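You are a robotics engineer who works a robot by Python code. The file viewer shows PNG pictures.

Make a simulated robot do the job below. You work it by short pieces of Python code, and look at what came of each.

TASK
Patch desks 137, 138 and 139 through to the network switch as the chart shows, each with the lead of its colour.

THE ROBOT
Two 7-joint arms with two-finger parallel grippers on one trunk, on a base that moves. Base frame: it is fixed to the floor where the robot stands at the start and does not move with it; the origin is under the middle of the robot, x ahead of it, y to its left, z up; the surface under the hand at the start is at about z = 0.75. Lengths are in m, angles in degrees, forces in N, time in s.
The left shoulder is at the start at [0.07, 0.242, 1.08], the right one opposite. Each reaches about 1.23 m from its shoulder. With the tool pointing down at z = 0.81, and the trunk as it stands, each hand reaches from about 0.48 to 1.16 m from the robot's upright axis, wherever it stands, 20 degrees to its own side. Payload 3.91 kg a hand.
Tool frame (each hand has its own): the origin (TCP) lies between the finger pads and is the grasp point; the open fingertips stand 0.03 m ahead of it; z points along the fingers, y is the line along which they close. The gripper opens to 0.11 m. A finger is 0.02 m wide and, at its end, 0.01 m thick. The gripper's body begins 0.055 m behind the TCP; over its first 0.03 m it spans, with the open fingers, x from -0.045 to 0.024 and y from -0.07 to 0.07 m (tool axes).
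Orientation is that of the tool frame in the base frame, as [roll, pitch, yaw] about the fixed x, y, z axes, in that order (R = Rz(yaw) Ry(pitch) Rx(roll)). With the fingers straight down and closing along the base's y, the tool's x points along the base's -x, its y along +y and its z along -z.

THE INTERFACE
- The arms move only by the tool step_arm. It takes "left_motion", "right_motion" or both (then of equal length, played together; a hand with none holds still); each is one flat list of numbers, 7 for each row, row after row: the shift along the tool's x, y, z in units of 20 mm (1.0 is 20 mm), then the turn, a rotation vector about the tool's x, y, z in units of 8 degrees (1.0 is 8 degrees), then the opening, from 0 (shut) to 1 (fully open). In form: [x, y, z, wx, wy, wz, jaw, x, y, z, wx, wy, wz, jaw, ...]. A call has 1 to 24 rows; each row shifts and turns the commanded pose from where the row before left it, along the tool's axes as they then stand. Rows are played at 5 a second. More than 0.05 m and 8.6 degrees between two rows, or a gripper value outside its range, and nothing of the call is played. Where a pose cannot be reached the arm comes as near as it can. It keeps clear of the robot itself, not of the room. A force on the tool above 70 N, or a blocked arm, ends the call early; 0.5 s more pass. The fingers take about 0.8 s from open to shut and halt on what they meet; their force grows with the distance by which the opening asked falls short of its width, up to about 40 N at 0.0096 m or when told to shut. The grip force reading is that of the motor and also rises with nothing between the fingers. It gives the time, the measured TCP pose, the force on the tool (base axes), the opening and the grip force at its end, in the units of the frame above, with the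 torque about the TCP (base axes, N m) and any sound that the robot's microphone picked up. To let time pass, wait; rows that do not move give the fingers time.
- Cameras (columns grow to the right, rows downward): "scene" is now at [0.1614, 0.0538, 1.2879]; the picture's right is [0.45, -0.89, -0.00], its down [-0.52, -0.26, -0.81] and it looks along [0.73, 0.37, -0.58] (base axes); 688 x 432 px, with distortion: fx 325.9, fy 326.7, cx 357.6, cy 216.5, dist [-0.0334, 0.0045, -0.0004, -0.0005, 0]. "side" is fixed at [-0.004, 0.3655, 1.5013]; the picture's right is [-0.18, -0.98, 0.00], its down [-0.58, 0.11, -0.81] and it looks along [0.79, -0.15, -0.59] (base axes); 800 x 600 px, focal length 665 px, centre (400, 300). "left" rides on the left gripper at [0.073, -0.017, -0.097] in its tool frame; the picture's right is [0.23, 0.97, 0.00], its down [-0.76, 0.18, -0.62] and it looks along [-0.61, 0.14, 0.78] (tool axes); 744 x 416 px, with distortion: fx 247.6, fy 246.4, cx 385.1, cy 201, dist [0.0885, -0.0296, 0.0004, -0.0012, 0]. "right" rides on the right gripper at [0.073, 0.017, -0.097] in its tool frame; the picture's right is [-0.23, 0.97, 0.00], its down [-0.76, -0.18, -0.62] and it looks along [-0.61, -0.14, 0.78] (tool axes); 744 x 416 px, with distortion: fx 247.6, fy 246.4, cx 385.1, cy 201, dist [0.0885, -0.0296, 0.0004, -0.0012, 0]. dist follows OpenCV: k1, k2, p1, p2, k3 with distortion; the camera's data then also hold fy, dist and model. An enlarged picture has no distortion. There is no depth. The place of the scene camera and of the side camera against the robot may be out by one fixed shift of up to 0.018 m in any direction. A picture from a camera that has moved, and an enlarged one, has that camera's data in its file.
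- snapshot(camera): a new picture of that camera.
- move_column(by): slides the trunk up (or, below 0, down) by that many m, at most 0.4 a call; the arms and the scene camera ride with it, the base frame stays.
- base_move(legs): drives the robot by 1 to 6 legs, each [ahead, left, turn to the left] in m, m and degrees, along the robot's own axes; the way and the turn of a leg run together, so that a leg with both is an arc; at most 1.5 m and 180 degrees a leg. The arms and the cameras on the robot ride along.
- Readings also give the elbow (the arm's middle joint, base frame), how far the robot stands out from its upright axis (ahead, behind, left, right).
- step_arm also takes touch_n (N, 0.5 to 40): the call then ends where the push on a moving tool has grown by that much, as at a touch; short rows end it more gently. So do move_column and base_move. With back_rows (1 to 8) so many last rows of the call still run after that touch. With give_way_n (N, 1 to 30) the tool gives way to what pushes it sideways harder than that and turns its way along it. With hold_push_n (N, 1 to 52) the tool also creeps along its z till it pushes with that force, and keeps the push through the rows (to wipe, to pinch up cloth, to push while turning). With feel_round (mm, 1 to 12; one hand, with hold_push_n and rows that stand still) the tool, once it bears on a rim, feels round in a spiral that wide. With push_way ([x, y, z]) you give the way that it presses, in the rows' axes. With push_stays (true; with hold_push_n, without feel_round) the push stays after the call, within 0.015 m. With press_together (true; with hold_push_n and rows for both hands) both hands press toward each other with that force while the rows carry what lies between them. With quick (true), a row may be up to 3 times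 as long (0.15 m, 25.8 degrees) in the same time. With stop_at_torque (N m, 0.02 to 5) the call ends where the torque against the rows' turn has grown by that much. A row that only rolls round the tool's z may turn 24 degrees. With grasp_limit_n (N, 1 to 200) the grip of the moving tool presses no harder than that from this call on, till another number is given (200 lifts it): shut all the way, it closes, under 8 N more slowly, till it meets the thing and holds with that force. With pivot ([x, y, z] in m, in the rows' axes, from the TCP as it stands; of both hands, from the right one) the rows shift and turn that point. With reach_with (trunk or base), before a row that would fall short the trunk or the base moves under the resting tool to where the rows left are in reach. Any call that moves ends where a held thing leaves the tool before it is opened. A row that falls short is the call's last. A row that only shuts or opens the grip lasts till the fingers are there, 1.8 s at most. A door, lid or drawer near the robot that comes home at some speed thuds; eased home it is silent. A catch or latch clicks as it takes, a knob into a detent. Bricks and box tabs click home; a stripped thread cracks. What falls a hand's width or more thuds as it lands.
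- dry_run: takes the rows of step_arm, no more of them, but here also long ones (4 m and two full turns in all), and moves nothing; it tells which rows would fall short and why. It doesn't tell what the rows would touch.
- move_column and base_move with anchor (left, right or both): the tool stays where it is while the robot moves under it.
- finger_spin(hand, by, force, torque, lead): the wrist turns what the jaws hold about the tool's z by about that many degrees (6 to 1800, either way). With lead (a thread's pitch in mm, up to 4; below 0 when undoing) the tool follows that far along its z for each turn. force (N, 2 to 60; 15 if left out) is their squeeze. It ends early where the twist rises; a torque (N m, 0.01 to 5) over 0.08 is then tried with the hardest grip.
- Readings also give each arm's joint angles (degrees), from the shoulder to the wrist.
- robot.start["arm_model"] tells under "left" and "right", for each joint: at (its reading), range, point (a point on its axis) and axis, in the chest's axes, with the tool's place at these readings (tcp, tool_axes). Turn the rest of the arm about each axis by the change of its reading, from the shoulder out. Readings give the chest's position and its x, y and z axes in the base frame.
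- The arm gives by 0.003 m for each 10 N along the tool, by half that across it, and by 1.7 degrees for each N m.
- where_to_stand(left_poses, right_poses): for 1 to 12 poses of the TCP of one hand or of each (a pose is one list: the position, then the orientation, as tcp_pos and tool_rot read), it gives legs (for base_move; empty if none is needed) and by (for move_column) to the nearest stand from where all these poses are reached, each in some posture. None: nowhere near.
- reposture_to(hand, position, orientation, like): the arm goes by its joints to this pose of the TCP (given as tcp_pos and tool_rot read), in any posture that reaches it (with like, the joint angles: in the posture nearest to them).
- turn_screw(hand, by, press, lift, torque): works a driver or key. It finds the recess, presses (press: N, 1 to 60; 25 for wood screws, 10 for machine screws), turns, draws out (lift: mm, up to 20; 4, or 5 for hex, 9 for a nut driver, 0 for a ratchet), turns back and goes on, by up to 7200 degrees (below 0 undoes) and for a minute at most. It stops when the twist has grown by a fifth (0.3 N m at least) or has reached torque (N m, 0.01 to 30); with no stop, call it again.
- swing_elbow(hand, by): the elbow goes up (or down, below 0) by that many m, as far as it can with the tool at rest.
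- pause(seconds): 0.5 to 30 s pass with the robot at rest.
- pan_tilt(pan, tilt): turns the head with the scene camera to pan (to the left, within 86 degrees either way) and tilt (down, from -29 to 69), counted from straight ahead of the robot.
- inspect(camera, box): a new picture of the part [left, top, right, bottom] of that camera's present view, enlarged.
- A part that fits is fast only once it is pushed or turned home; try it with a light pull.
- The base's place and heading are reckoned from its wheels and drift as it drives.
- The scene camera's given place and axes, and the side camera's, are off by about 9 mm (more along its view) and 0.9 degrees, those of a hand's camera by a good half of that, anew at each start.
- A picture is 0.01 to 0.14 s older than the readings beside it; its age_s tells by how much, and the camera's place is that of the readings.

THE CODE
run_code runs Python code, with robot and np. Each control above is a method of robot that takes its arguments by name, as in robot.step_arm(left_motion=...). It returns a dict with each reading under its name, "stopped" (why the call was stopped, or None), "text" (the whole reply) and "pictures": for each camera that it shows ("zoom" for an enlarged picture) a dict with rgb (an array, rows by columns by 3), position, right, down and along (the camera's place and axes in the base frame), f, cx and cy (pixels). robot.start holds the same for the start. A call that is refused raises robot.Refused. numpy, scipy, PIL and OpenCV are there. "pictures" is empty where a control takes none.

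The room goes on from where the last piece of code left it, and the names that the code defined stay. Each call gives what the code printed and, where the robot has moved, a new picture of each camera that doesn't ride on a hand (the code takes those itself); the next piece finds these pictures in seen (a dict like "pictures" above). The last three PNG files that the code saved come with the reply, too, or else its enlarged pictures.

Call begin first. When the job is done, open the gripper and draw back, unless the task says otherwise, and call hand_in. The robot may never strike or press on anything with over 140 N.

Request:
begin()

```text
The code runs in /workdir/runs/start0.
clock: 0.0
left_tcp_pos: [0.6542, 0.5928, 1.1746]
left_tool_rot: [-180.0, 0.0, -180.0]
left_ft_force: [0.2, -0.4, 0.4]
left_ft_torque: [0.0, 0.0, -0.02]
left_width: 0.11
left_gripper_force: 0.0
left_joint angles: [-12.4, 118.1, 21.6, 99.1, 118.0, -92.1, 18.2]
left_elbow: [0.1612, 0.7125, 1.3352]
right_tcp_pos: [0.6277, -0.1287, 1.2066]
right_tool_rot: [-179.8, 0.0, 179.9]
right_ft_force: [-0.4, 1.0, -0.1]
right_ft_torque: [0.01, 0.01, -0.01]
right_width: 0.1099
right_gripper_force: 0.0
right_joint angles: [102.0, 40.1, -67.0, 111.9, -68.8, 114.1, -101.8]
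right_elbow: [0.4937, -0.5662, 1.185]
trunk travel left (down, up): [-0.525, 0.415]
robot x, y, heading: [0.0014, 0.001, -0.0]
stands out: [0.704, 0.27, 0.809, 0.653]
chest position: [0.0092, 0.0036, 1.0787]
chest axes: [[1.0, 0.0, -0.0079], [0.0, 1.0, -0.0023], [0.0079, 0.0023, 1.0]]
head pan, tilt: [26.7, 35.0]
at 0 s; pictures: scene, side
```

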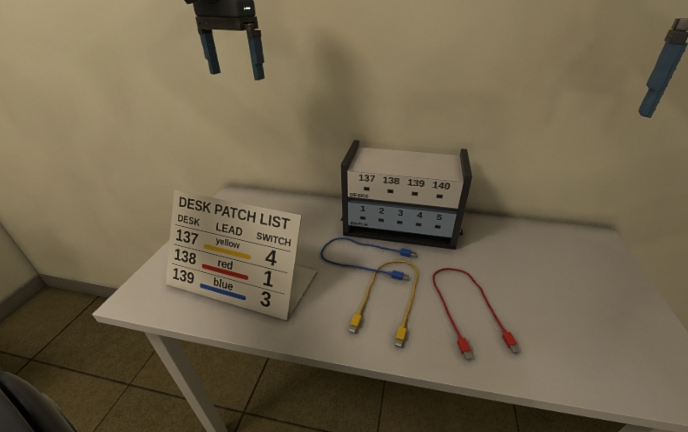

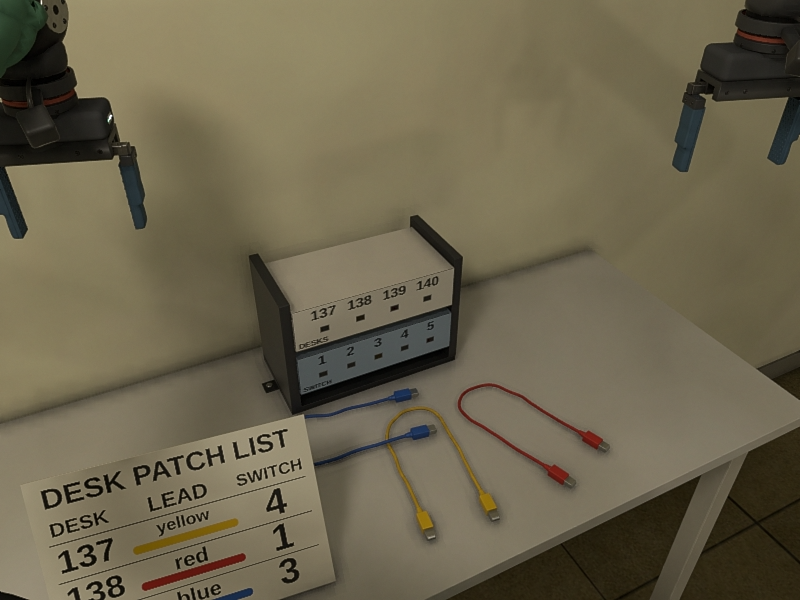

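```python
import numpy as np, cv2
from PIL import Image
print(robot.start.keys())
print(robot.start['arm_model'])
for k,p in robot.start['pictures'].items():
    print(k,{a:b for a,b in p.items() if a!='rgb'})
a=robot.inspect(camera='side',box=[260,240,480,405])
b=robot.inspect(camera='side',box=[370,370,630,565])
c=robot.inspect(camera='scene',box=[310,130,540,370])
print(a['text'])
```

```text
dict_keys(['stopped', 'text', 'clock', 'left_tcp_pos', 'left_tool_rot', 'left_ft_force', 'left_ft_torque', 'left_width', 'left_gripper_force', 'left_joint angles', 'left_elbow', 'right_tcp_pos', 'right_tool_rot', 'right_ft_force', 'right_ft_torque', 'right_width', 'right_gripper_force', 'right_joint angles', 'right_elbow', 'trunk travel left (down, up)', 'robot x, y, heading', 'stands out', 'chest position', 'chest axes', 'head pan, tilt', 'pictures', 'arm_model'])
{'left': {'at': [-12.44, 118.06, 21.64, 99.14, 117.99, -92.1, 18.17], 'range': [[-66.0, 170.0], [-23.0, 147.0], [-147.0, 147.0], [2.0, 144.0], [-164.0, 164.0], [-115.0, 115.0], [-172.0, 172.0]], 'point': [[0.0615, 0.1534, 0.0016], [0.0614, 0.24, 0.0018], [0.0773, 0.383, 0.0767], [0.1505, 0.7103, 0.2563], [0.3114, 0.6918, 0.282], [0.6336, 0.5861, 0.2989], [0.6344, 0.5863, 0.2439]], 'axis': [[0.0, -1.0, -0.0023], [0.9782, 0.0005, -0.2077], [-0.0977, -0.8814, -0.4621], [0.1903, 0.4392, -0.878], [-0.9489, 0.3115, -0.0499], [-0.3114, -0.9502, -0.0084], [-0.0152, -0.0038, 0.9999]], 'slides': [False, False, False, False, False, False, False], 'tcp': [0.6365, 0.5868, 0.1089], 'tool_axes': [[-0.9999, -0.0003, -0.0152], [-0.0004, 1.0, 0.0038], [0.0152, 0.0038, -0.9999]]}, 'right': {'at': [102.02, 40.1, -66.95, 111.88, -68.76, 114.1, -101.77], 'range': [[-66.0, 170.0], [-23.0, 147.0], [-147.0, 147.0], [2.0, 144.0], [-164.0, 164.0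], [-115.0, 115.0], [-172.0, 172.0]], 'point': [[0.0615, -0.1583, 0.0009], [0.0615, -0.245, 0.0007], [0.1826, -0.3495, 0.0272], [0.4837, -0.5674, 0.1082], [0.545, -0.4374, 0.1871], [0.6062, -0.1345, 0.3276], [0.6071, -0.1343, 0.2726]], 'axis': [[0.0, -1.0, -0.0023], [0.216, 0.0022, -0.9764], [0.7468, -0.6445, 0.1638], [-0.445, -0.3013, 0.8433], [0.1803, 0.8923, 0.414], [-0.9788, 0.2042, -0.0139], [0.0149, 0.0033, -0.9999]], 'slides': [False, False, False, False, False, False, False], 'tcp': [0.6091, -0.1339, 0.1376], 'tool_axes': [[-0.9999, 0.0002, -0.0149], [0.0001, 1.0, 0.0033], [0.0149, 0.0033, -0.9999]]}}
scene {'position': array([0.1614, 0.0538, 1.2879]), 'right': array([ 0.449 , -0.8935, -0.0015]), 'down': array([-0.5191, -0.2595, -0.8143]), 'along': array([ 0.7272,  0.3665, -0.5804]), 'f': 325.9, 'cx': 357.6, 'cy': 216.5, 'fy': 326.7, 'dist': array([-0.0334,  0.0045, -0.0004, -0.0005,  0.    ]), 'model': 'radial', 'age_s': 0.117}
right {'position': array([ 0.5548, -0.1097,  1.3035]), 'right': array([ 0.2263,  0.974 , -0.0012]), 'down': array([ 0.7623, -0.1764,  0.6228]), 'along': array([ 0.6065, -0.1418, -0.7823]), 'f': 247.6, 'cx': 385.1, 'cy': 201.0, 'fy': 246.4, 'dist': array([ 0.0885, -0.0296,  0.0004, -0.0012,  0.    ]), 'model': 'radial', 'age_s': 0.119}
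left {'position': array([0.5831, 0.5744, 1.2711]), 'right': array([-2.269e-01,  9.740e-01, -4.000e-04]), 'down': array([0.7625, 0.1778, 0.622 ]), 'along': array([ 0.6059,  0.1408, -0.783 ]), 'f': 247.6, 'cx': 385.1, 'cy': 201.0, 'fy': 246.4, 'dist': array([ 0.0885, -0.0296,  0.0004, -0.0012,  0.    ]), 'model': 'radial', 'age_s': 0.139}
side {'position': array([-0.004 ,  0.3655,  1.5013]), 'right': array([-0.1825, -0.9832,  0.    ]), 'down': array([-0.5796,  0.1076, -0.8078]), 'along': array([ 0.7942, -0.1474, -0.5895]), 'f': 665.2, 'cx': 400.0, 'cy': 300.0, 'age_s': 0.117}
3.64 times; it has an f, cx and cy of its own
at 0 s; pictures: 002_zoom.png, 003_zoom.png, 004_zoom.png
```

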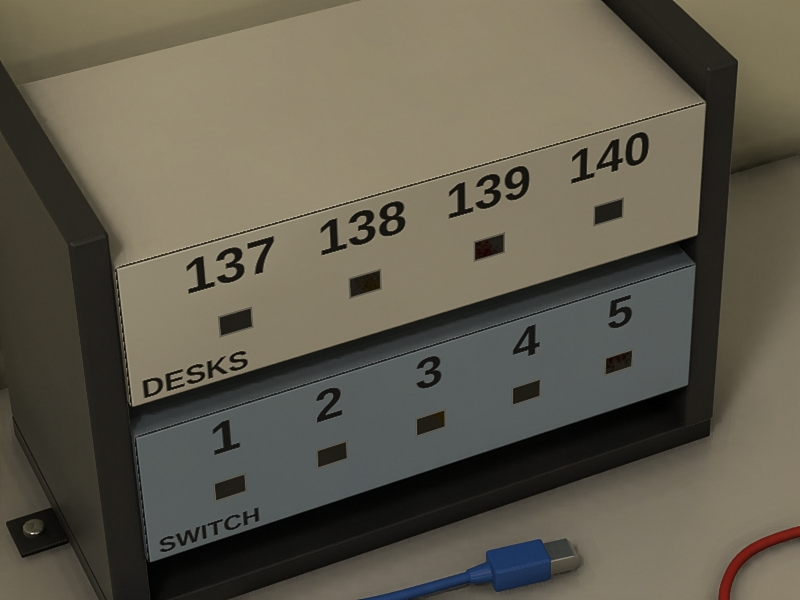

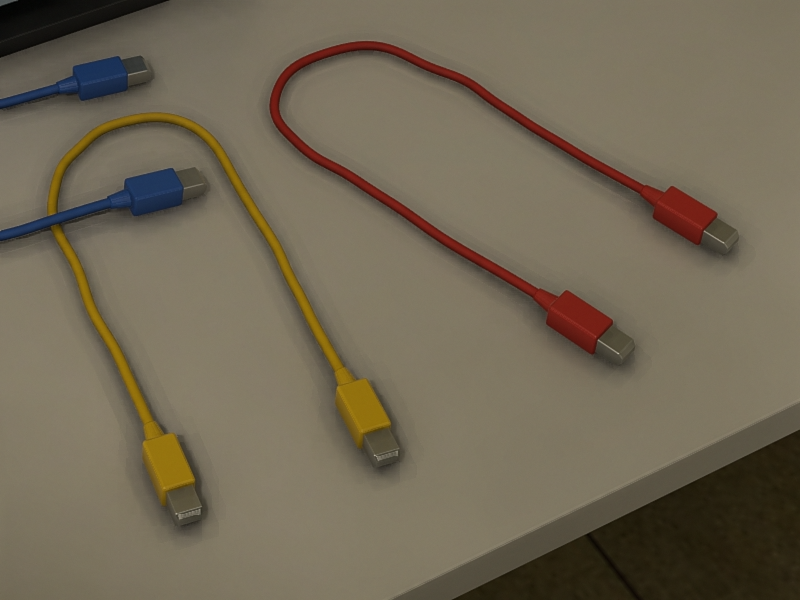

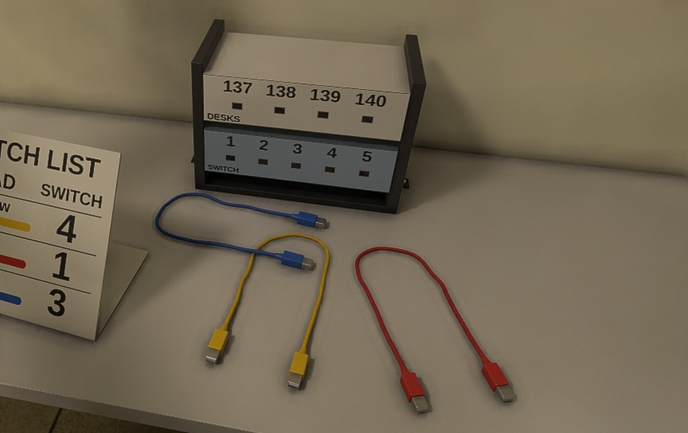

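```python
from scipy.spatial.transform import Rotation as Rot
def undist(p,uv):
    uv=np.array(uv,float).reshape(-1,1,2)
    K=np.array([[p['f'],0,p['cx']],[0,p.get('fy',p['f']),p['cy']],[0,0,1]])
    d=np.array(p['dist'],float) if p.get('dist') is not None else np.zeros(5)
    return cv2.undistortPointsIter(uv,K,d,None,None,(3,100,1e-9)).reshape(-1,2)
def ray(p,uv):
    n=undist(p,uv)[0]
    d=n[0]*np.array(p['right'])+n[1]*np.array(p['down'])+np.array(p['along'])
    return np.array(p['position'],float),d/np.linalg.norm(d)
def proj(p,X):
    v=np.array(X,float)-p['position']
    c=np.array([v@p['right'],v@p['down'],v@p['along']])
    K=np.array([[p['f'],0,p['cx']],[0,p.get('fy',p['f']),p['cy']],[0,0,1]])
    d=np.array(p['dist'],float) if p.get('dist') is not None else np.zeros(5)
    return cv2.projectPoints(c.reshape(1,3),np.zeros(3),np.zeros(3),K,d)[0].ravel()
def tri(obs):
    A=np.zeros((3,3));b=np.zeros(3);rs=[ray(p,uv) for p,uv in obs]
    for o,d in rs:
        M=np.eye(3)-np.outer(d,d);A+=M;b+=M@o
    X=np.linalg.solve(A,b)
    return X,[np.linalg.norm(np.cross(X-o,d)) for o,d in rs]
def onz(p,uv,z):
    o,d=ray(p,uv);return o+d*(z-o[2])/d[2]
def onplane(p,uv,P,n):
    o,d=ray(p,uv);return o+d*((np.array(P)-o)@n)/(d@n)
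np.set_printoptions(precision=4,suppress=True,linewidth=150)
A=a['pictures']['zoom'];B=b['pictures']['zoom'];C=c['pictures']['zoom']
print({k:v for k,v in A.items() if k!='rgb'})
pa={'137':(236,322),'138':(365,283),'139':(489,246),'140':(608,211),'1':(230,487),'2':(332,454),'3':(430,423),'4':(526,391),'5':(619,361)}
pc={'137':(237,106),'138':(279,110),'139':(323,115),'140':(367,119),'1':(230,158),'2':(263,162),'3':(296,165),'4':(330,169),'5':(364,173)}
for k in pa: print(k,tri([(A,pa[k]),(C,pc[k])]))
for k,u,v in [('b1',(100,76),(308,218)),('b2',(153,190),(293,259)),('y1',(167,466),(217,340)),('y2',(363,409),(299,363)),('r1',(580,319),(413,385)),('r2',(685,213),(495,375))]:
    print(k,tri([(B,u),(C,v)]))
for h in ['left','right']:
    Image.fromarray(robot.start['pictures'][h]['rgb']).save(h+'.png')
```

```text
{'position': array([-0.004 ,  0.3655,  1.5013]), 'right': array([-0.1825, -0.9832,  0.    ]), 'down': array([-0.5796,  0.1076, -0.8078]), 'along': array([ 0.7942, -0.1474, -0.5895]), 'f': 2418.9, 'cx': 509.1, 'cy': 218.2, 'age_s': 0.117}
137 (array([0.7651, 0.3345, 0.8938]), [np.float64(0.00017841056785659778), np.float64(0.00017841056785660377)])
138 (array([0.7794, 0.2802, 0.8948]), [np.float64(9.069745825579463e-05), np.float64(9.069745825560423e-05)])
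139 (array([0.797 , 0.2255, 0.8929]), [np.float64(0.0004791550555970631), np.float64(0.000479155055597065)])
140 (array([0.8109, 0.1713, 0.894 ]), [np.float64(0.0004287895471201117), np.float64(0.00042878954712012964)])
1 (array([0.763 , 0.343 , 0.8075]), [np.float64(2.5825048308709027e-05), np.float64(2.5825048308801587e-05)])
2 (array([0.7769, 0.298 , 0.8063]), [np.float64(0.0001728232948106965), np.float64(0.00017282329481095612)])
3 (array([0.7887, 0.2534, 0.8074]), [np.float64(0.00033651725969435623), np.float64(0.0003365172596943662)])
4 (array([0.802 , 0.2083, 0.8071]), [np.float64(6.301097795169137e-05), np.float64(6.301097795171231e-05)])
5 (array([0.8133, 0.1636, 0.808 ]), [np.float64(0.0003815586474975208), np.float64(0.00038155864749744536)])
b1 (array([0.7592, 0.2197, 0.7458]), [np.float64(0.0005201853492536377), np.float64(0.0005201853492535028)])
b2 (array([0.6737, 0.2094, 0.7482]), [np.float64(0.00035840643071288866), np.float64(0.0003584064307128145)])
y1 (array([0.5137, 0.2374, 0.756 ]), [np.float64(0.0012640439174318842), np.float64(0.0012640439174316817)])
y2 (array([0.5264, 0.1473, 0.7563]), [np.float64(0.0013640979153054077), np.float64(0.0013640979153053678)])
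r1 (array([0.5568, 0.035 , 0.7536]), [np.float64(0.0007313291485247327), np.float64(0.0007313291485246908)])
r2 (array([ 0.6077, -0.0385,  0.7531]), [np.float64(9.961595436107998e-05), np.float64(9.961595436099698e-05)])
at 0 s; pictures: left.png, right.png
```

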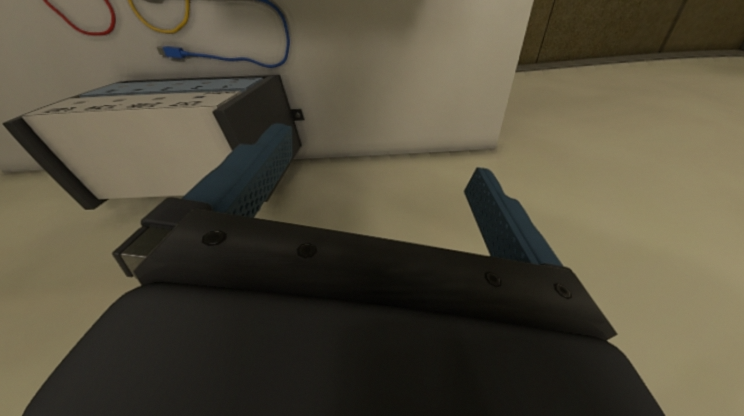

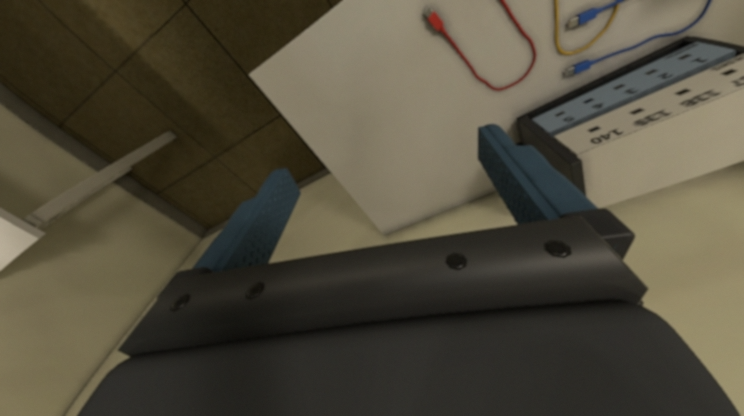

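```python
S=robot.start['pictures']['scene'];D=robot.start['pictures']['side']
def topview(p,z=0.745,x0=0.3,x1=1.0,y0=-0.3,y1=0.7,res=0.001):
    xs=np.arange(x1,x0,-res);ys=np.arange(y1,y0,-res)
    X,Y=np.meshgrid(xs,ys,indexing='ij');P=np.stack([X,Y,np.full_like(X,z)],-1)-p['position']
    cx=P@p['right'];cy=P@p['down'];cz=P@p['along']
    xn=cx/cz;yn=cy/cz
    if p.get('dist') is not None:
        k1,k2,p1,p2,k3=p['dist'];r2=xn*xn+yn*yn;f=1+k1*r2+k2*r2**2
        xn,yn=xn*f+2*p1*xn*yn+p2*(r2+2*xn*xn),yn*f+p1*(r2+2*yn*yn)+2*p2*xn*yn
        xn[r2>3.5]=99
    xn[cz<=0]=99
    im=cv2.remap(np.ascontiguousarray(p['rgb']),(xn*p['f']+p['cx']).astype('f4'),(yn*p.get('fy',p['f'])+p['cy']).astype('f4'),cv2.INTER_LINEAR)
    im=np.clip(im*1.4,0,255).astype('u1')
    g=0.1 if res>0.0006 else 0.05
    for x in np.arange(np.ceil(x0/g)*g,x1,g):
        r=int(round((x1-x)/res));cv2.line(im,(0,r),(im.shape[1],r),(0,255,0),1);cv2.putText(im,'%.2f'%x,(2,r-2),0,0.4,(255,255,255),1)
    for y in np.arange(np.ceil(y0/g)*g,y1,g):
        r=int(round((y1-y)/res));cv2.line(im,(r,0),(r,im.shape[0]),(0,255,0),1);cv2.putText(im,'%.2f'%y,(r+2,12),0,0.4,(255,255,255),1)
    return im
Image.fromarray(topview(S)).save('t1.png');Image.fromarray(topview(D)).save('t2.png')
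print('chart top right',tri([(S,(301,210)),(D,(304,415))]))
print('chart bot right',tri([(S,(287,320)),(D,(335,582))]))
print('chart top left',tri([(S,(175,191)),(D,(21,485))]))
print('rack top fl',tri([(S,(342,166)),(D,(281,307))]))
print('rack top fr',tri([(S,(470,177)),(D,(462,257))]))
print('rack bot fr',tri([(S,(456,249)),(D,(455,360))]))
print('rack bot fl',tri([(S,(343,238)),(D,(293,414))]))
z1=robot.inspect(camera='side',box=[405,470,525,560])
z2=robot.inspect(camera='scene',box=[160,180,330,330])
```

```text
chart top right (array([0.5578, 0.3748, 0.9411]), [np.float64(0.006027543768030488), np.float64(0.006027543768030488)])
chart bot right (array([0.4575, 0.3611, 0.7469]), [np.float64(0.002672794132929669), np.float64(0.0026727941329297606)])
chart top left (array([0.5201, 0.6793, 0.9253]), [np.float64(0.0020370924610669133), np.float64(0.002037092461066958)])
rack top fl (array([0.7565, 0.3933, 0.9455]), [np.float64(0.0014274878965456505), np.float64(0.0014274878965455653)])
rack top fr (array([0.8263, 0.1151, 0.9513]), [np.float64(0.002120841338316763), np.float64(0.0021208413383165194)])
rack bot fr (array([0.8372, 0.112 , 0.7355]), [np.float64(0.0006502964414437076), np.float64(0.0006502964414434347)])
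rack bot fl (array([0.7565, 0.3965, 0.732 ]), [np.float64(0.0034620371182728965), np.float64(0.0034620371182728766)])
at 0 s; pictures: t1.png, t2.png
```

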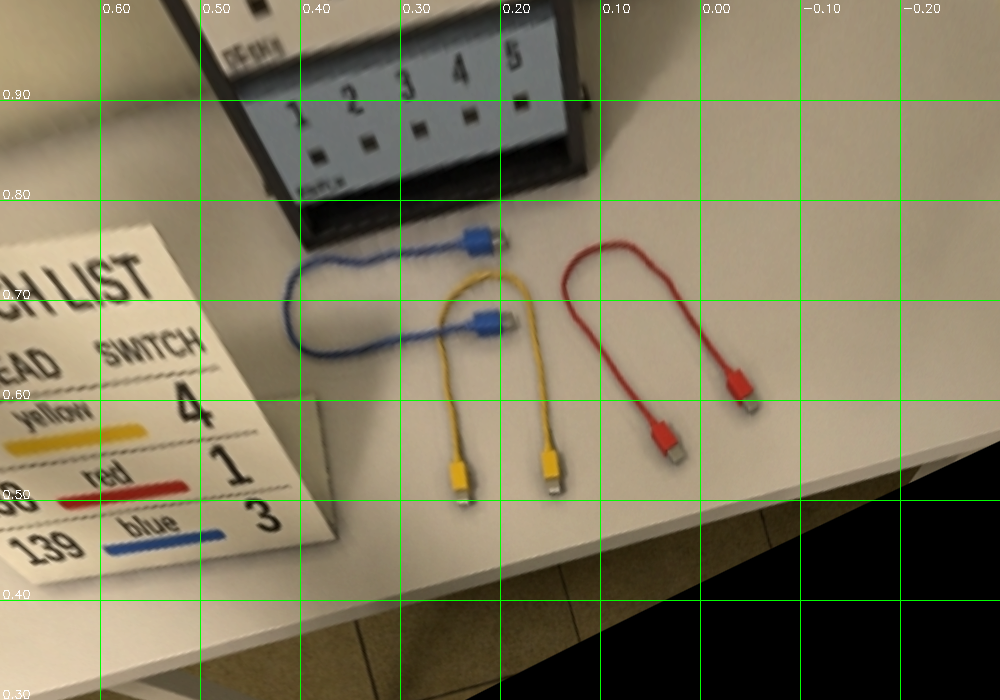

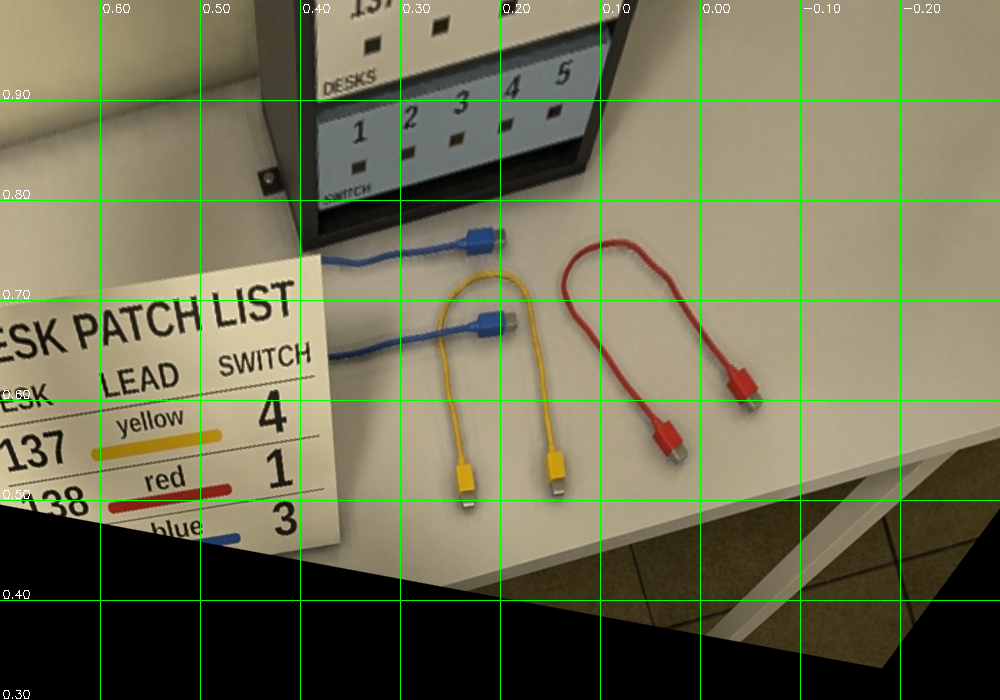

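```python
state=dict(robot.start)
def upd(r):
    global state
    for k,v in r.items():
        if k not in('pictures',): state[k]=v
    return r
def Rof(rpy): return Rot.from_euler('xyz',rpy,degrees=True).as_matrix()
def rpyof(R): return Rot.from_matrix(R).as_euler('xyz',degrees=True)
def pose(h): return np.array(state[h+'_tcp_pos'],float),Rof(state[h+'_tool_rot'])
def Rz(a): return Rot.from_euler('z',a,degrees=True).as_matrix()
def Ry(a): return Rot.from_euler('y',a,degrees=True).as_matrix()
def Rx(a): return Rot.from_euler('x',a,degrees=True).as_matrix()
R0=np.array([[-1,0,0],[0,1,0],[0,0,-1.]])
def TR(yaw,tilt,roll=0): return Rz(yaw)@Rx(roll)@Ry(-tilt)@R0
jaw={'left':1.0,'right':1.0}
def mkrows(p,R,wps,j,step=0.03,astep=6):
    rows=[]
    for (p1,R1) in wps:
        p1=np.array(p1,float)
        rv=Rot.from_matrix(R.T@R1).as_rotvec()
        n=int(max(1,np.ceil(np.linalg.norm(p1-p)/step),np.ceil(np.degrees(np.linalg.norm(rv))/astep)))
        dp=(p1-p)/n;dR=Rot.from_rotvec(rv/n).as_matrix()
        for i in range(n):
            rows.append(list(R.T@dp/0.02)+list(np.degrees(rv/n)/8)+[j])
            R=R@dR
        p=p1;R=R1
    return rows
def flat(rows): return [float(x) for r in rows for x in r]
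def rep(h,r=None):
    p,R=pose(h)
    print(h,'p',p,'rpy',state[h+'_tool_rot'],'F',state[h+'_ft_force'],'T',state[h+'_ft_torque'],'w',state[h+'_width'],'g',state[h+'_gripper_force'],'q',state[h+'_joint angles'],'stop',state['stopped'])
def path(h,wps,j=None,step=0.03,astep=6,quiet=False,**kw):
    if j is not None: jaw[h]=j
    p,R=pose(h)
    rows=mkrows(p,R,wps,jaw[h],step,astep)
    for i in range(0,len(rows),24):
        r=upd(robot.step_arm(**{h+'_motion':flat(rows[i:i+24])},**kw))
        if r['stopped']: break
    if not quiet:
        rep(h)
        e=np.linalg.norm(pose(h)[0]-wps[-1][0])
        if e>0.003: print('  ERR',e,r['text'][-400:])
    return r
def goto(h,p,R=None,**kw):
    if R is None: R=pose(h)[1]
    return path(h,[(np.array(p,float),R)],**kw)
def dry(h,wps):
    p,R=pose(h)
    rows=mkrows(p,R,wps,jaw[h],0.15,25)
    r=robot.dry_run(**{h+'_motion':flat(rows)});print(r['text']);return r
def snap(c,name=None):
    r=robot.snapshot(camera=c);p=r['pictures'][c]
    if name: Image.fromarray(p['rgb']).save(name)
    return p
def zoom(c,box,name=None):
    p=robot.inspect(camera=c,box=[int(round(x)) for x in box])['pictures']['zoom']
    if name: Image.fromarray(p['rgb']).save(name)
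    return p
print(TR(0,30))
r=goto('right',[0.62,0.16,1.02],TR(15.7,0))
print(r['text'])
V1=snap('right','v1.png')
```

```text
[[-0.866  0.     0.5  ]
 [ 0.     1.     0.   ]
 [-0.5    0.    -0.866]]
right p [0.6193 0.1612 1.0226] rpy [179.6, 0.0, -164.1] F [-0.4, -0.8, 0.4] T [0.01, 0.0, 0.01] w 0.1099 g 0.0 q [103.3, 14.8, -88.6, 106.2, -76.6, 90.5, -104.4] stop None
clock: 3.6
left_tcp_pos: [0.6541, 0.5925, 1.1745]
left_tool_rot: [-179.9, -0.1, -180.0]
left_ft_force: [0.7, 0.7, 0.0]
left_ft_torque: [-0.01, 0.0, 0.01]
left_width: 0.11
left_gripper_force: 0.0
left_joint angles: [-12.4, 118.3, 21.8, 99.2, 118.2, -92.2, 18.4]
left_elbow: [0.1623, 0.7104, 1.3353]
right_tcp_pos: [0.6193, 0.1612, 1.0226]
right_tool_rot: [179.6, 0.0, -164.1]
right_ft_force: [-0.4, -0.8, 0.4]
right_ft_torque: [0.01, 0.0, 0.01]
right_width: 0.1099
right_gripper_force: 0.0
right_joint angles: [103.3, 14.8, -88.6, 106.2, -76.6, 90.5, -104.4]
right_elbow: [0.585, -0.3432, 1.2004]
right joints allow a turn about the tool's z of: [320.0, -60.0]
trunk travel left (down, up): [-0.525, 0.415]
robot x, y, heading: [0.0014, 0.001, -0.0]
stands out: [0.705, 0.27, 0.811, 0.405]
chest position: [0.0094, 0.0042, 1.077]
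chest axes: [[1.0, 0.0001, -0.0084], [-0.0001, 1.0, -0.0043], [0.0084, 0.0043, 1.0]]
head pan, tilt: [26.7, 35.0]
at 4 s; pictures: scene, side, v1.png
```

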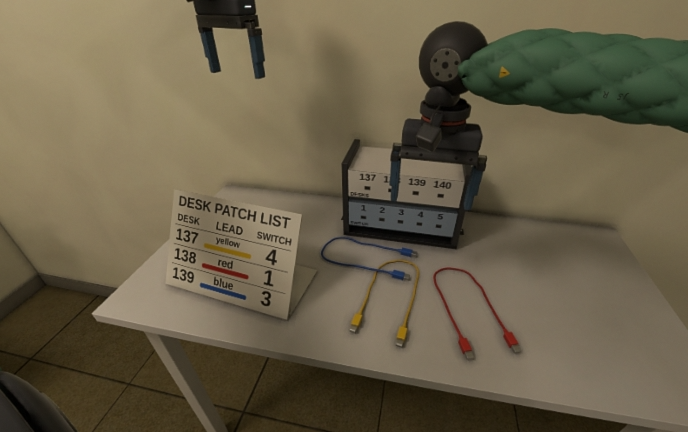

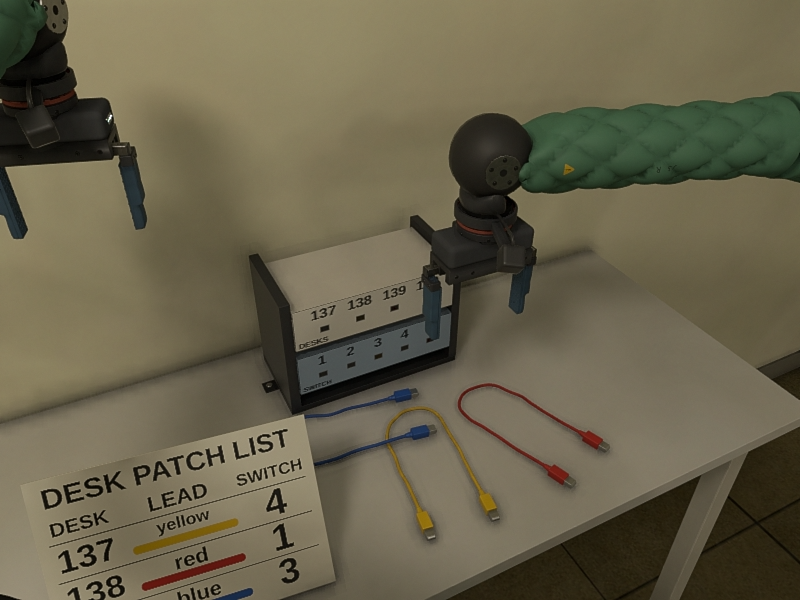

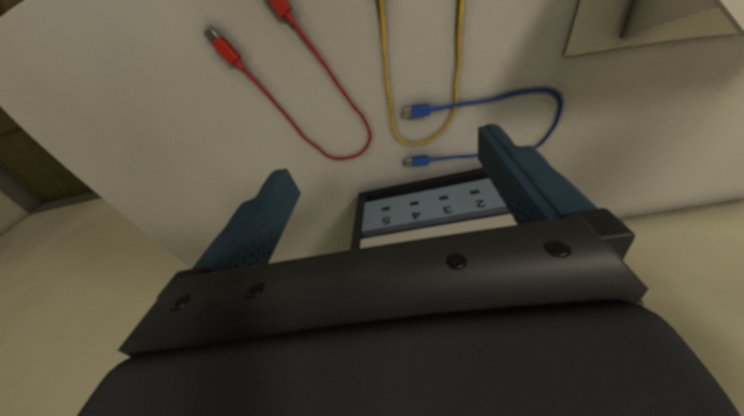

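```python
views=[]
def hview(h,box,name=None):
    z=zoom(h,box,name);z['pose']=pose(h);z['h']=h;return z
r=goto('right',[0.64,0.21,0.92],TR(15.7,35))
V2=snap('right','v2.png')
Z2=hview('right',[260,20,560,200],'z2.png')
print({k:v for k,v in Z2.items() if k!='rgb'},Z2['rgb'].shape)
```

```text
right p [0.6405 0.2097 0.9199] rpy [179.9, 34.7, -164.3] F [0.2, -0.8, -0.3] T [0.0, 0.03, 0.01] w 0.1099 g 0.1 q [101.8, 11.1, -100.5, 115.4, -119.0, 78.0, -85.3] stop None
{'position': array([0.5257, 0.1967, 0.9586]), 'right': array([-0.0842,  0.9877,  0.1319]), 'down': array([ 0.3066, -0.1003,  0.9465]), 'along': array([ 0.9481,  0.1202, -0.2945]), 'f': 591.6, 'cx': 315.9, 'cy': 419.3, 'age_s': 0.114, 'pose': (array([0.6405, 0.2097, 0.9199]), array([[-0.7915, -0.2716,  0.5476],
       [-0.2225,  0.9624,  0.1557],
       [-0.5693,  0.0014, -0.8221]])), 'h': 'right'} (417, 744, 3)
at 5 s; pictures: scene, side, v2.png, z2.png
```

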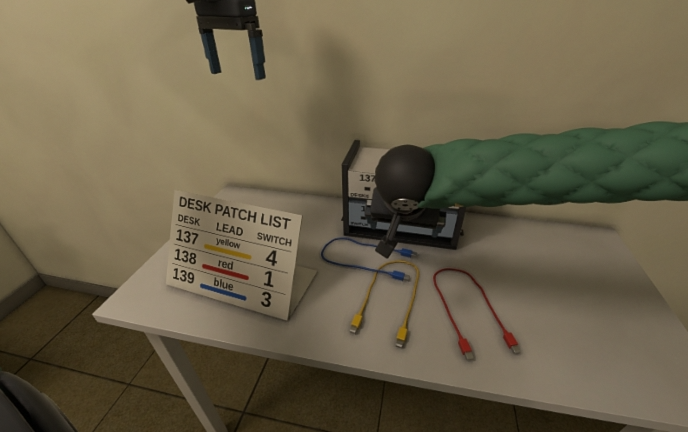

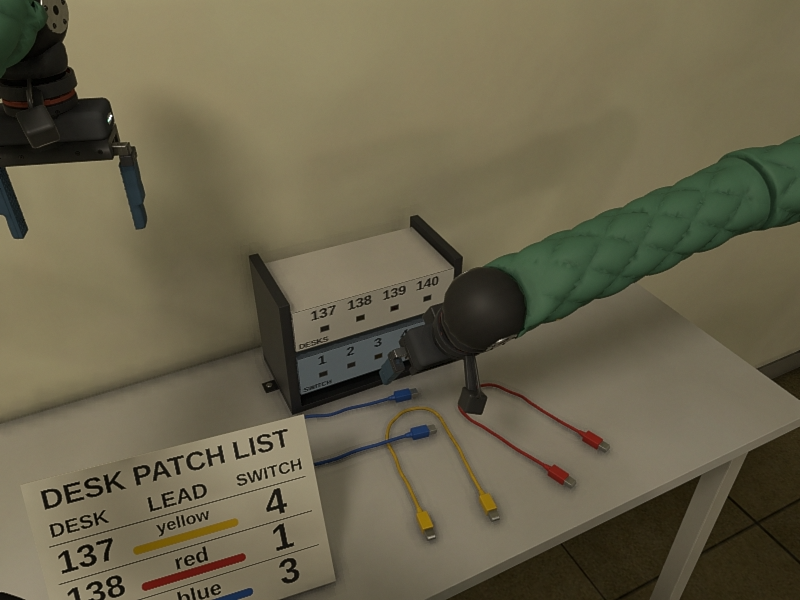

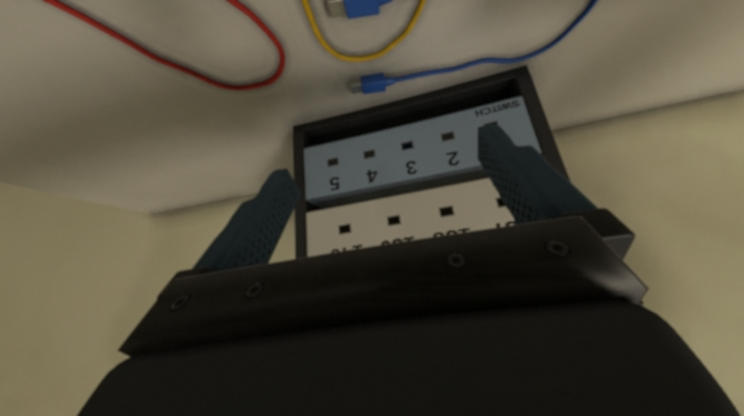

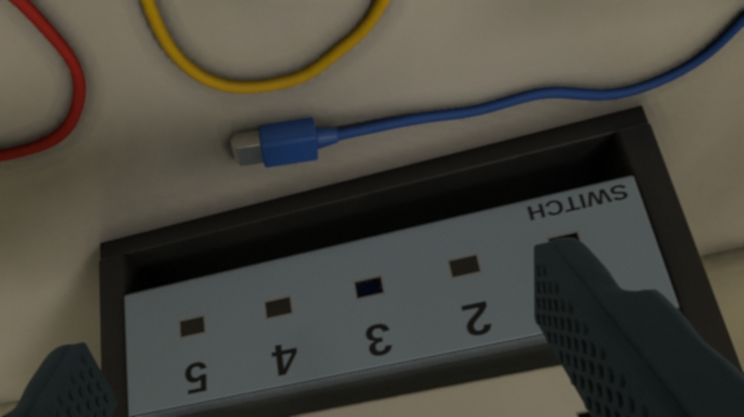

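```python
ports0={k:tri([(A,pa[k]),(C,pc[k])])[0] for k in pa}
def grab(h):
    p=snap(h);p['pose']=pose(h);p['h']=h
    z=hview(h,[220,40,560,250])
    return p,z
cal=[]
cal.append(grab('right'))
for pos,R in [([0.70,0.23,0.89],TR(15.7,35)),([0.69,0.29,0.90],TR(15.7,35)),([0.70,0.16,0.89],TR(35,35)),([0.69,0.26,0.90],TR(-5,40)),([0.68,0.23,0.88],TR(15.7,55)),([0.69,0.23,0.92],TR(15.7,35,20)),([0.69,0.23,0.92],TR(15.7,35,-20))]:
    goto('right',pos,R);robot.pause(seconds=0.5);upd(robot.pause(seconds=0.5))
    cal.append(grab('right'))
ims=[z['rgb'][:416,:672] for p,z in cal]
print([z['rgb'].shape for p,z in cal])
ims=[cv2.resize(z['rgb'],(672,416)) for p,z in cal]
Image.fromarray(np.vstack([np.hstack(ims[i:i+2]) for i in range(0,8,2)])).save('m.png')
```

```text
right p [0.7004 0.231  0.8922] rpy [-179.6, 35.3, -164.0] F [1.1, -0.2, 0.0] T [0.04, -0.02, -0.02] w 0.1099 g 0.1 q [99.6, 9.0, -102.4, 107.1, -120.9, 74.2, -89.9] stop None
right p [0.6889 0.2902 0.8981] rpy [179.8, 35.2, -164.2] F [-0.1, 0.2, 0.9] T [0.01, -0.01, -0.01] w 0.1099 g 0.1 q [99.4, 3.1, -101.0, 102.7, -119.6, 75.4, -88.9] stop None
right p [0.6992 0.1571 0.8894] rpy [-179.9, 34.8, -145.4] F [-0.7, 0.3, 0.7] T [0.01, 0.02, -0.01] w 0.1099 g 0.1 q [99.5, 20.3, -103.3, 114.3, -119.8, 61.5, -109.7] stop None
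  ERR 0.0030675723300355924 8, 61.5, -109.7]
right_elbow: [0.5848, -0.4, 1.1591]
right joints allow a turn about the tool's z of: [330.0, -110.0]
trunk travel left (down, up): [-0.525, 0.415]
robot x, y, heading: [0.0014, 0.001, -0.0]
stands out: [0.755, 0.27, 0.811, 0.471]
chest position: [0.009, 0.0043, 1.0793]
chest axes: [[1.0, -0.0003, -0.0083], [0.0002, 1.0, -0.0036], [0.0083, 0.0036, 1.0]]
head pan, tilt: [26.7, 35.0]
right p [0.6907 0.2596 0.9009] rpy [-179.8, 40.0, 175.2] F [0.5, -0.1, -0.3] T [-0.01, -0.01, 0.0] w 0.1099 g 0.0 q [99.5, 1.6, -101.8, 103.0, -121.9, 89.1, -70.3] stop None
right p [0.6796 0.2305 0.8798] rpy [179.9, 55.2, -164.4] F [-0.1, 0.2, 0.8] T [0.01, -0.02, -0.01] w 0.1099 g 0.0 q [100.8, 7.4, -109.7, 114.4, -145.3, 77.5, -72.8] stop None
right p [0.6904 0.2307 0.9198] rpy [156.0, 32.7, -178.0] F [0.0, 0.0, 1.1] T [0.05, 0.0, -0.03] w 0.1099 g 0.0 q [98.0, 15.1, -99.2, 111.3, -122.5, 59.9, -80.8] stop None
right p [0.6871 0.2309 0.9195] rpy [-156.3, 32.1, -150.9] F [0.2, -0.1, 0.0] T [-0.01, 0.0, -0.02] w 0.1099 g 0.1 q [109.7, 1.4, -109.1, 105.0, -112.3, 83.2, -95.1] stop None
  ERR 0.0030773365106857363  83.2, -95.1]
right_elbow: [0.5856, -0.2215, 1.2542]
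right joints allow a turn about the tool's z of: [290.0, -80.0]
trunk travel left (down, up): [-0.525, 0.415]
robot x, y, heading: [0.0014, 0.001, -0.0]
stands out: [0.731, 0.27, 0.813, 0.315]
chest position: [0.0097, 0.0063, 1.0823]
chest axes: [[1.0, 0.0001, -0.0082], [-0.0001, 1.0, -0.0054], [0.0082, 0.0054, 1.0]]
head pan, tilt: [26.7, 35.0]
[(417, 744, 3), (417, 744, 3), (417, 744, 3), (417, 744, 3), (417, 744, 3), (417, 744, 3), (417, 744, 3), (417, 744, 3)]
at 25 s; pictures: scene, side, m.png
```

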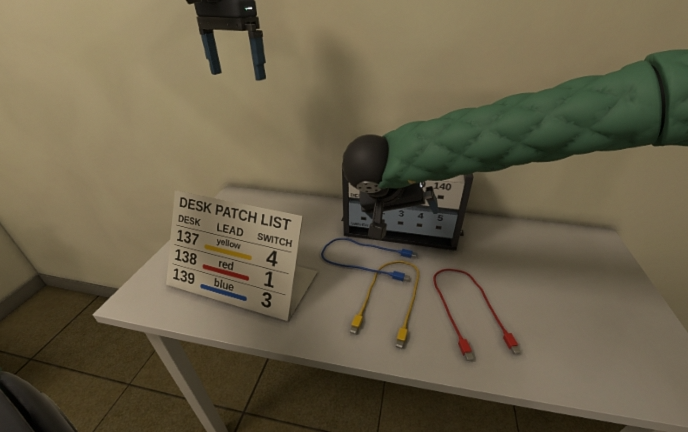

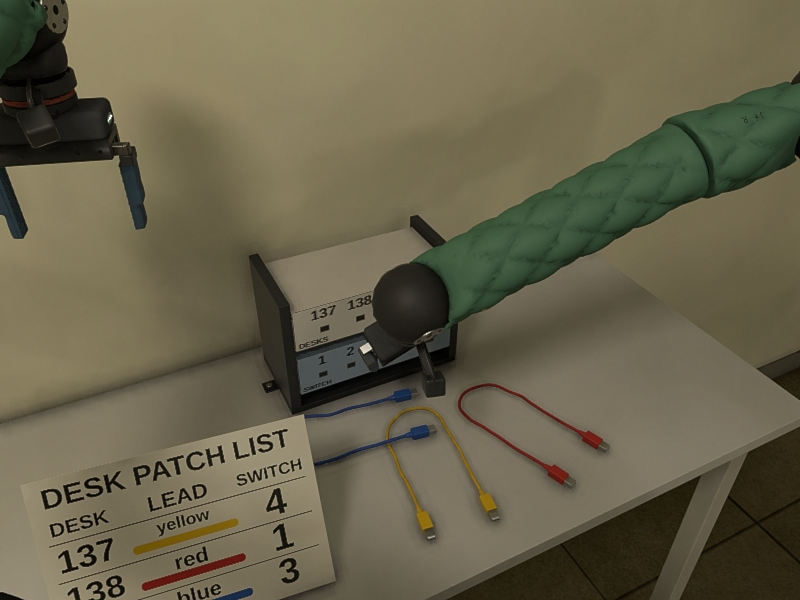

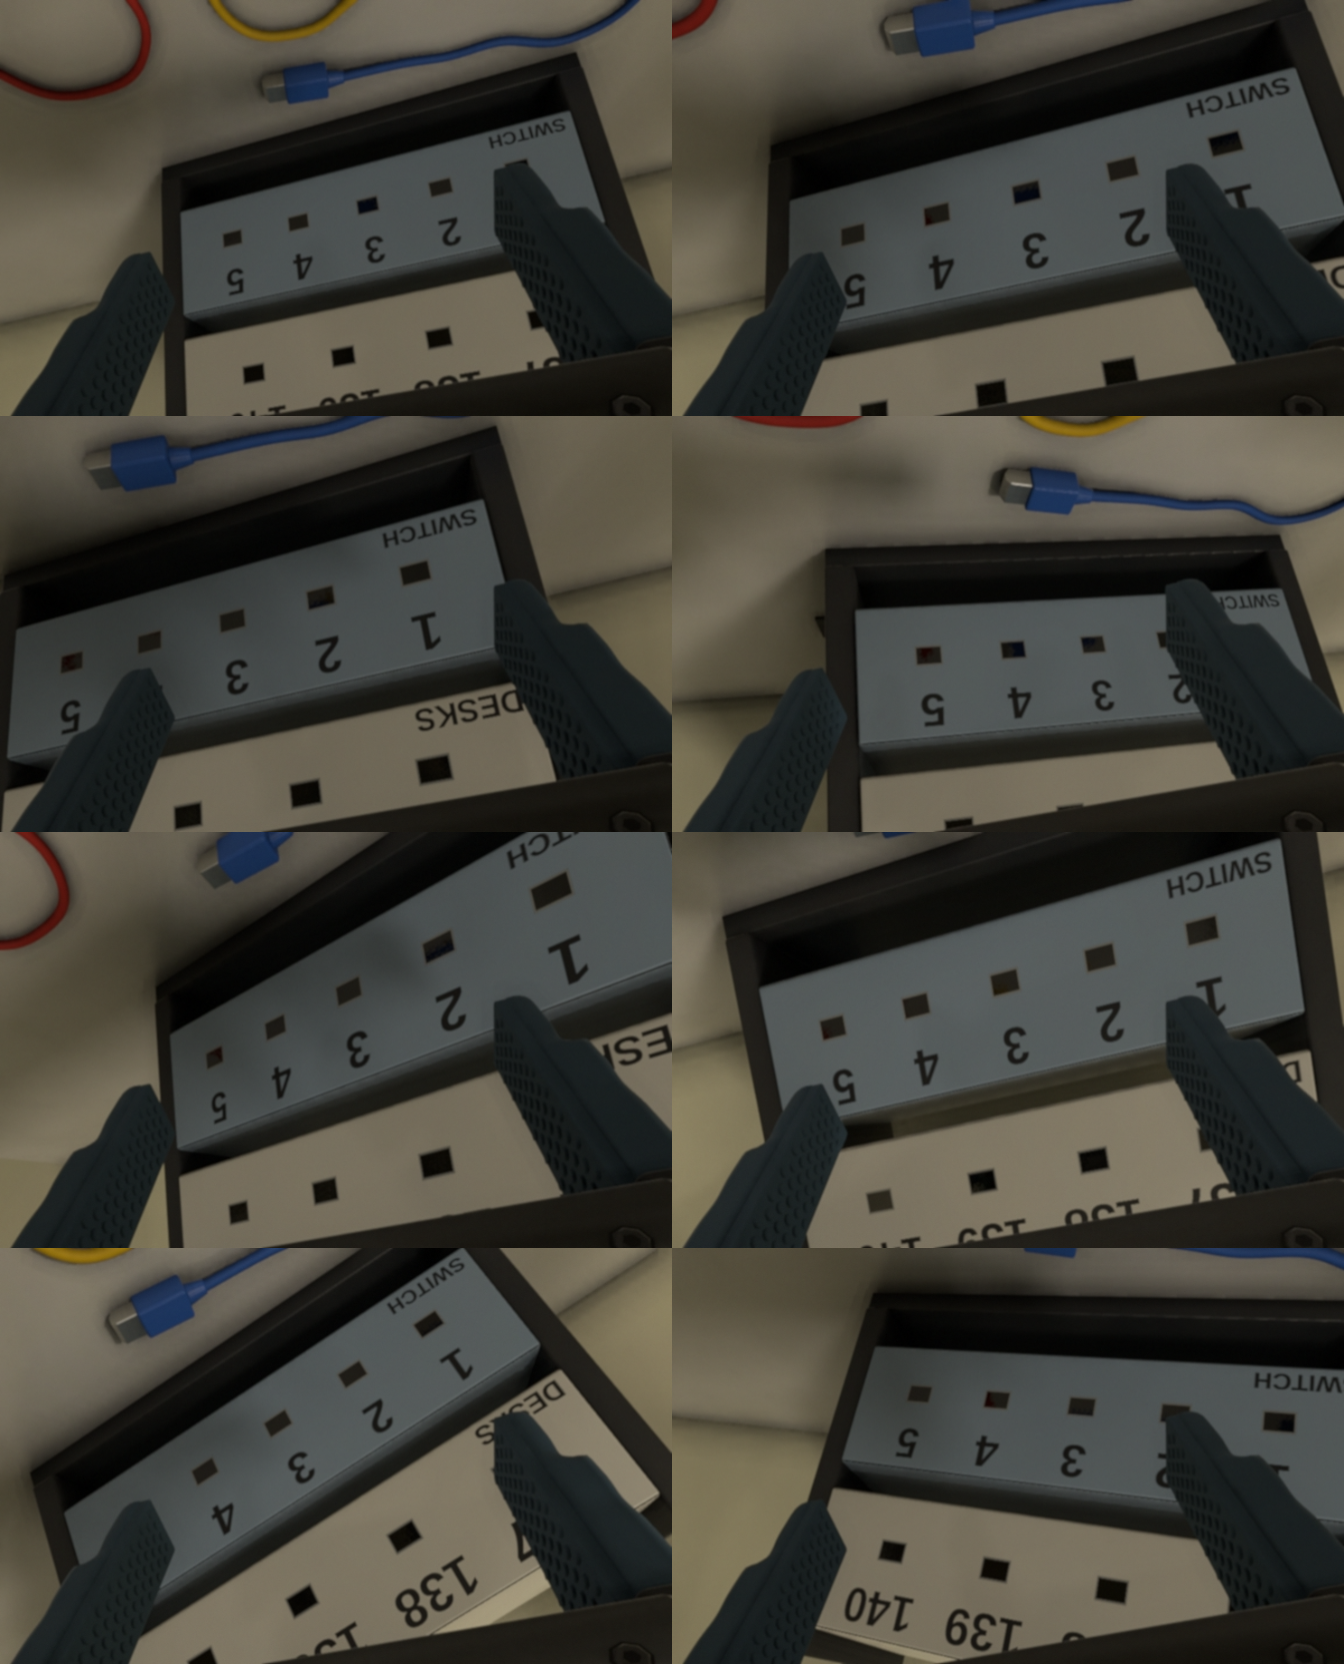

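```python
from scipy.optimize import least_squares
clicks=[{'5':(232,238),'4':(298,222),'3':(367,205),'2':(440,187),'140':(253,373),'139':(343,356),'138':(439,338)},
{'5':(852,233),'4':(936,214),'3':(1026,192),'2':(1122,168),'1':(1225,143),'139':(990,392),'138':(1120,371)},
{'5':(72,662),'4':(149,642),'3':(232,620),'2':(320,597),'1':(415,573),'139':(188,815),'138':(305,793),'137':(434,769)},
{'5':(929,655),'4':(1013,650),'3':(1093,644)},
{'5':(214,1057),'4':(275,1027),'3':(348,991),'2':(438,946),'1':(551,890),'140':(238,1212),'139':(325,1190),'138':(436,1162)},
{'5':(833,1028),'4':(916,1006),'3':(1005,982),'2':(1100,957),'1':(1201,930),'140':(880,1201),'139':(982,1181),'138':(1093,1160)},
{'4':(204,1471),'3':(277,1423),'2':(352,1374),'1':(428,1324),'138':(404,1536),'139':(302,1600)},
{'5':(919,1394),'4':(997,1400),'3':(1081,1407),'1':(1279,1422),'140':(892,1551),'139':(995,1570),'138':(1112,1590)}]
def blob(im,uv,rad=26):
    g=cv2.GaussianBlur(im[...,1].astype('f4')+im[...,2],(0,0),0.8)
    u,v=int(round(uv[0])),int(round(uv[1]))
    x0,y0=max(0,u-rad),max(0,v-rad);w=g[y0:v+rad+1,x0:u+rad+1]
    bg=np.percentile(w,70);fg=np.percentile(g[v-4:v+5,u-4:u+5],80)
    m=(w<(bg*0.6+fg*0.4)).astype('u1')
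    n,l,st,ce=cv2.connectedComponentsWithStats(m)
    k=l[v-y0,u-x0]
    return ce[k]+[x0,y0]
obs=[]
for i,cl in enumerate(clicks):
    z=cal[i][1]
    for k,(u,v) in cl.items():
        uv=np.array([((u-672*(i%2))+0.5)*744/672-0.5,(v-416*(i//2))*417/416])
        c=blob(z['rgb'],uv)
        if np.linalg.norm(c-uv)>2: print('big',i,k,c-uv);c=uv
        obs.append((i,k,c))
def corr(p,x):
    q=dict(p);R=np.array([p['right'],p['down'],p['along']]).T
    q['position']=p['position']+R@x[:3]
    R2=R@Rot.from_rotvec(x[3:6]).as_matrix()
    q['right'],q['down'],q['along']=R2.T
    return q
def portsof(y):
    c=y[:3];u=np.array([np.cos(y[3]),np.sin(y[3]),0]);v=np.array([-u[1],u[0],0])
    P={str(i):c+v*(3-i)*y[4] for i in range(1,6)}
    P.update({str(i):c+v*((138.5-i)*y[5]+y[7])+np.array([0,0,y[6]])+u*y[8] for i in range(137,141)})
    return P
def res(x):
    P=portsof(x[6:15]);r=[]
    for i,k,c in obs: r+=list(proj(corr(cal[i][1],x[:6]),P[k])-c)
    return np.r_[r,x[:3]/0.005*0.5,x[3:6]/0.01*0.5]
x0=np.r_[np.zeros(6),0.789,0.253,0.807,0.274,0.0465,0.056,0.087,0,0]
s=least_squares(res,x0,x_scale=0.01);print(s.x,np.degrees(s.x[3:6]),np.degrees(s.x[9]),np.std(s.fun))
print(np.sqrt(np.diag(np.linalg.inv(s.jac.T@s.jac)))*np.std(s.fun))
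print(s.fun[:-6].reshape(-1,2).round(1).T)
camx={'right':s.x[:6].copy()};ports=portsof(s.x[6:]);print(ports)
for i in range(8):
    p,R=cal[i][1]['pose'];z=cal[i][1];print(R.T@(z['position']-p),R.T@z['along'],R.T@z['right'])
```

```text
big 1 139 [2.1641 8.2358]
big 1 138 [0.87   8.9443]
[ 0.0047  0.0087 -0.0022  0.0189 -0.0202 -0.001   0.775   0.2614  0.8191  0.2811  0.0464  0.0563  0.0856  0.0003  0.0002] [ 1.0854 -1.1567 -0.0552] 16.103341144356822 1.2653995615909968
[0.001  0.001  0.0007 0.0036 0.0037 0.002  0.0005 0.0005 0.0005 0.0043 0.0002 0.0003 0.0004 0.0003 0.0008]
[[-0.9 -0.6 -0.1  0.5 -0.7  0.   1.  -1.9 -1.5 -1.1 -0.2  0.7 -0.6 -0.5  0.  -0.   0.1  0.   0.1 -1.  -0.8 -0.1  0.7  1.7  3.   1.7  1.8  1.5  1.4
   0.9  1.5  1.6  1.7  0.7  0.7  0.8  0.9  0.9  1.2  1.5  1.9 -1.6 -1.5 -1.6 -1.9 -2.  -2.2 -0.1 -0.9 -1.5 -1.6 -0.6 -1.2 -1.7]
 [-1.  -1.1 -1.4 -1.6 -0.8 -0.9 -1.3 -0.6 -0.7 -0.8 -0.9 -1.1  1.5  0.2 -0.7 -0.8 -0.6 -0.6 -0.6 -1.4 -1.3 -1.4 -2.4 -2.  -1.5  3.   2.6  2.4  1.7
   1.6  2.   1.6  1.   0.1 -0.1 -0.6 -0.9 -1.1  0.4 -0.  -0.5  0.2  0.3  0.6  1.3 -1.1 -1.2  2.2  2.   1.7  1.2  1.1  0.9  0.9]]
{'1': array([0.7493, 0.3504, 0.8191]), '2': array([0.7622, 0.3059, 0.8191]), '3': array([0.775 , 0.2614, 0.8191]), '4': array([0.7879, 0.2168, 0.8191]), '5': array([0.8007, 0.1723, 0.8191]), '137': array([0.7517, 0.3428, 0.9047]), '138': array([0.7673, 0.2887, 0.9047]), '139': array([0.7829, 0.2347, 0.9047]), '140': array([0.7986, 0.1806, 0.9047])}
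[ 0.0717  0.0187 -0.0967] [-0.6095 -0.1422  0.78  ] [-0.2282  0.9736 -0.0007]
[ 0.0728  0.0183 -0.0957] [-0.6068 -0.1413  0.7822] [-0.2267  0.974   0.0002]
[ 0.0734  0.0194 -0.0978] [-0.6059 -0.1436  0.7824] [-0.2283  0.9736  0.0019]
[ 0.0734  0.0195 -0.0963] [-0.6077 -0.1436  0.781 ] [-0.2277  0.9738  0.0019]
[ 0.0745  0.0189 -0.0975] [-0.6079 -0.1422  0.7811] [-0.2267  0.974   0.0009]
[ 0.0734  0.0186 -0.0968] [-0.6094 -0.14    0.7803] [-0.2262  0.9741 -0.0019]
[ 0.0737  0.0211 -0.0978] [-0.6075 -0.1405  0.7817] [-0.2269  0.974  -0.0012]
[ 0.074   0.0187 -0.0973] [-0.6076 -0.1406  0.7817] [-0.2268  0.9739 -0.001 ]
at 25 s; pictures: none, as the robot has not moved
```

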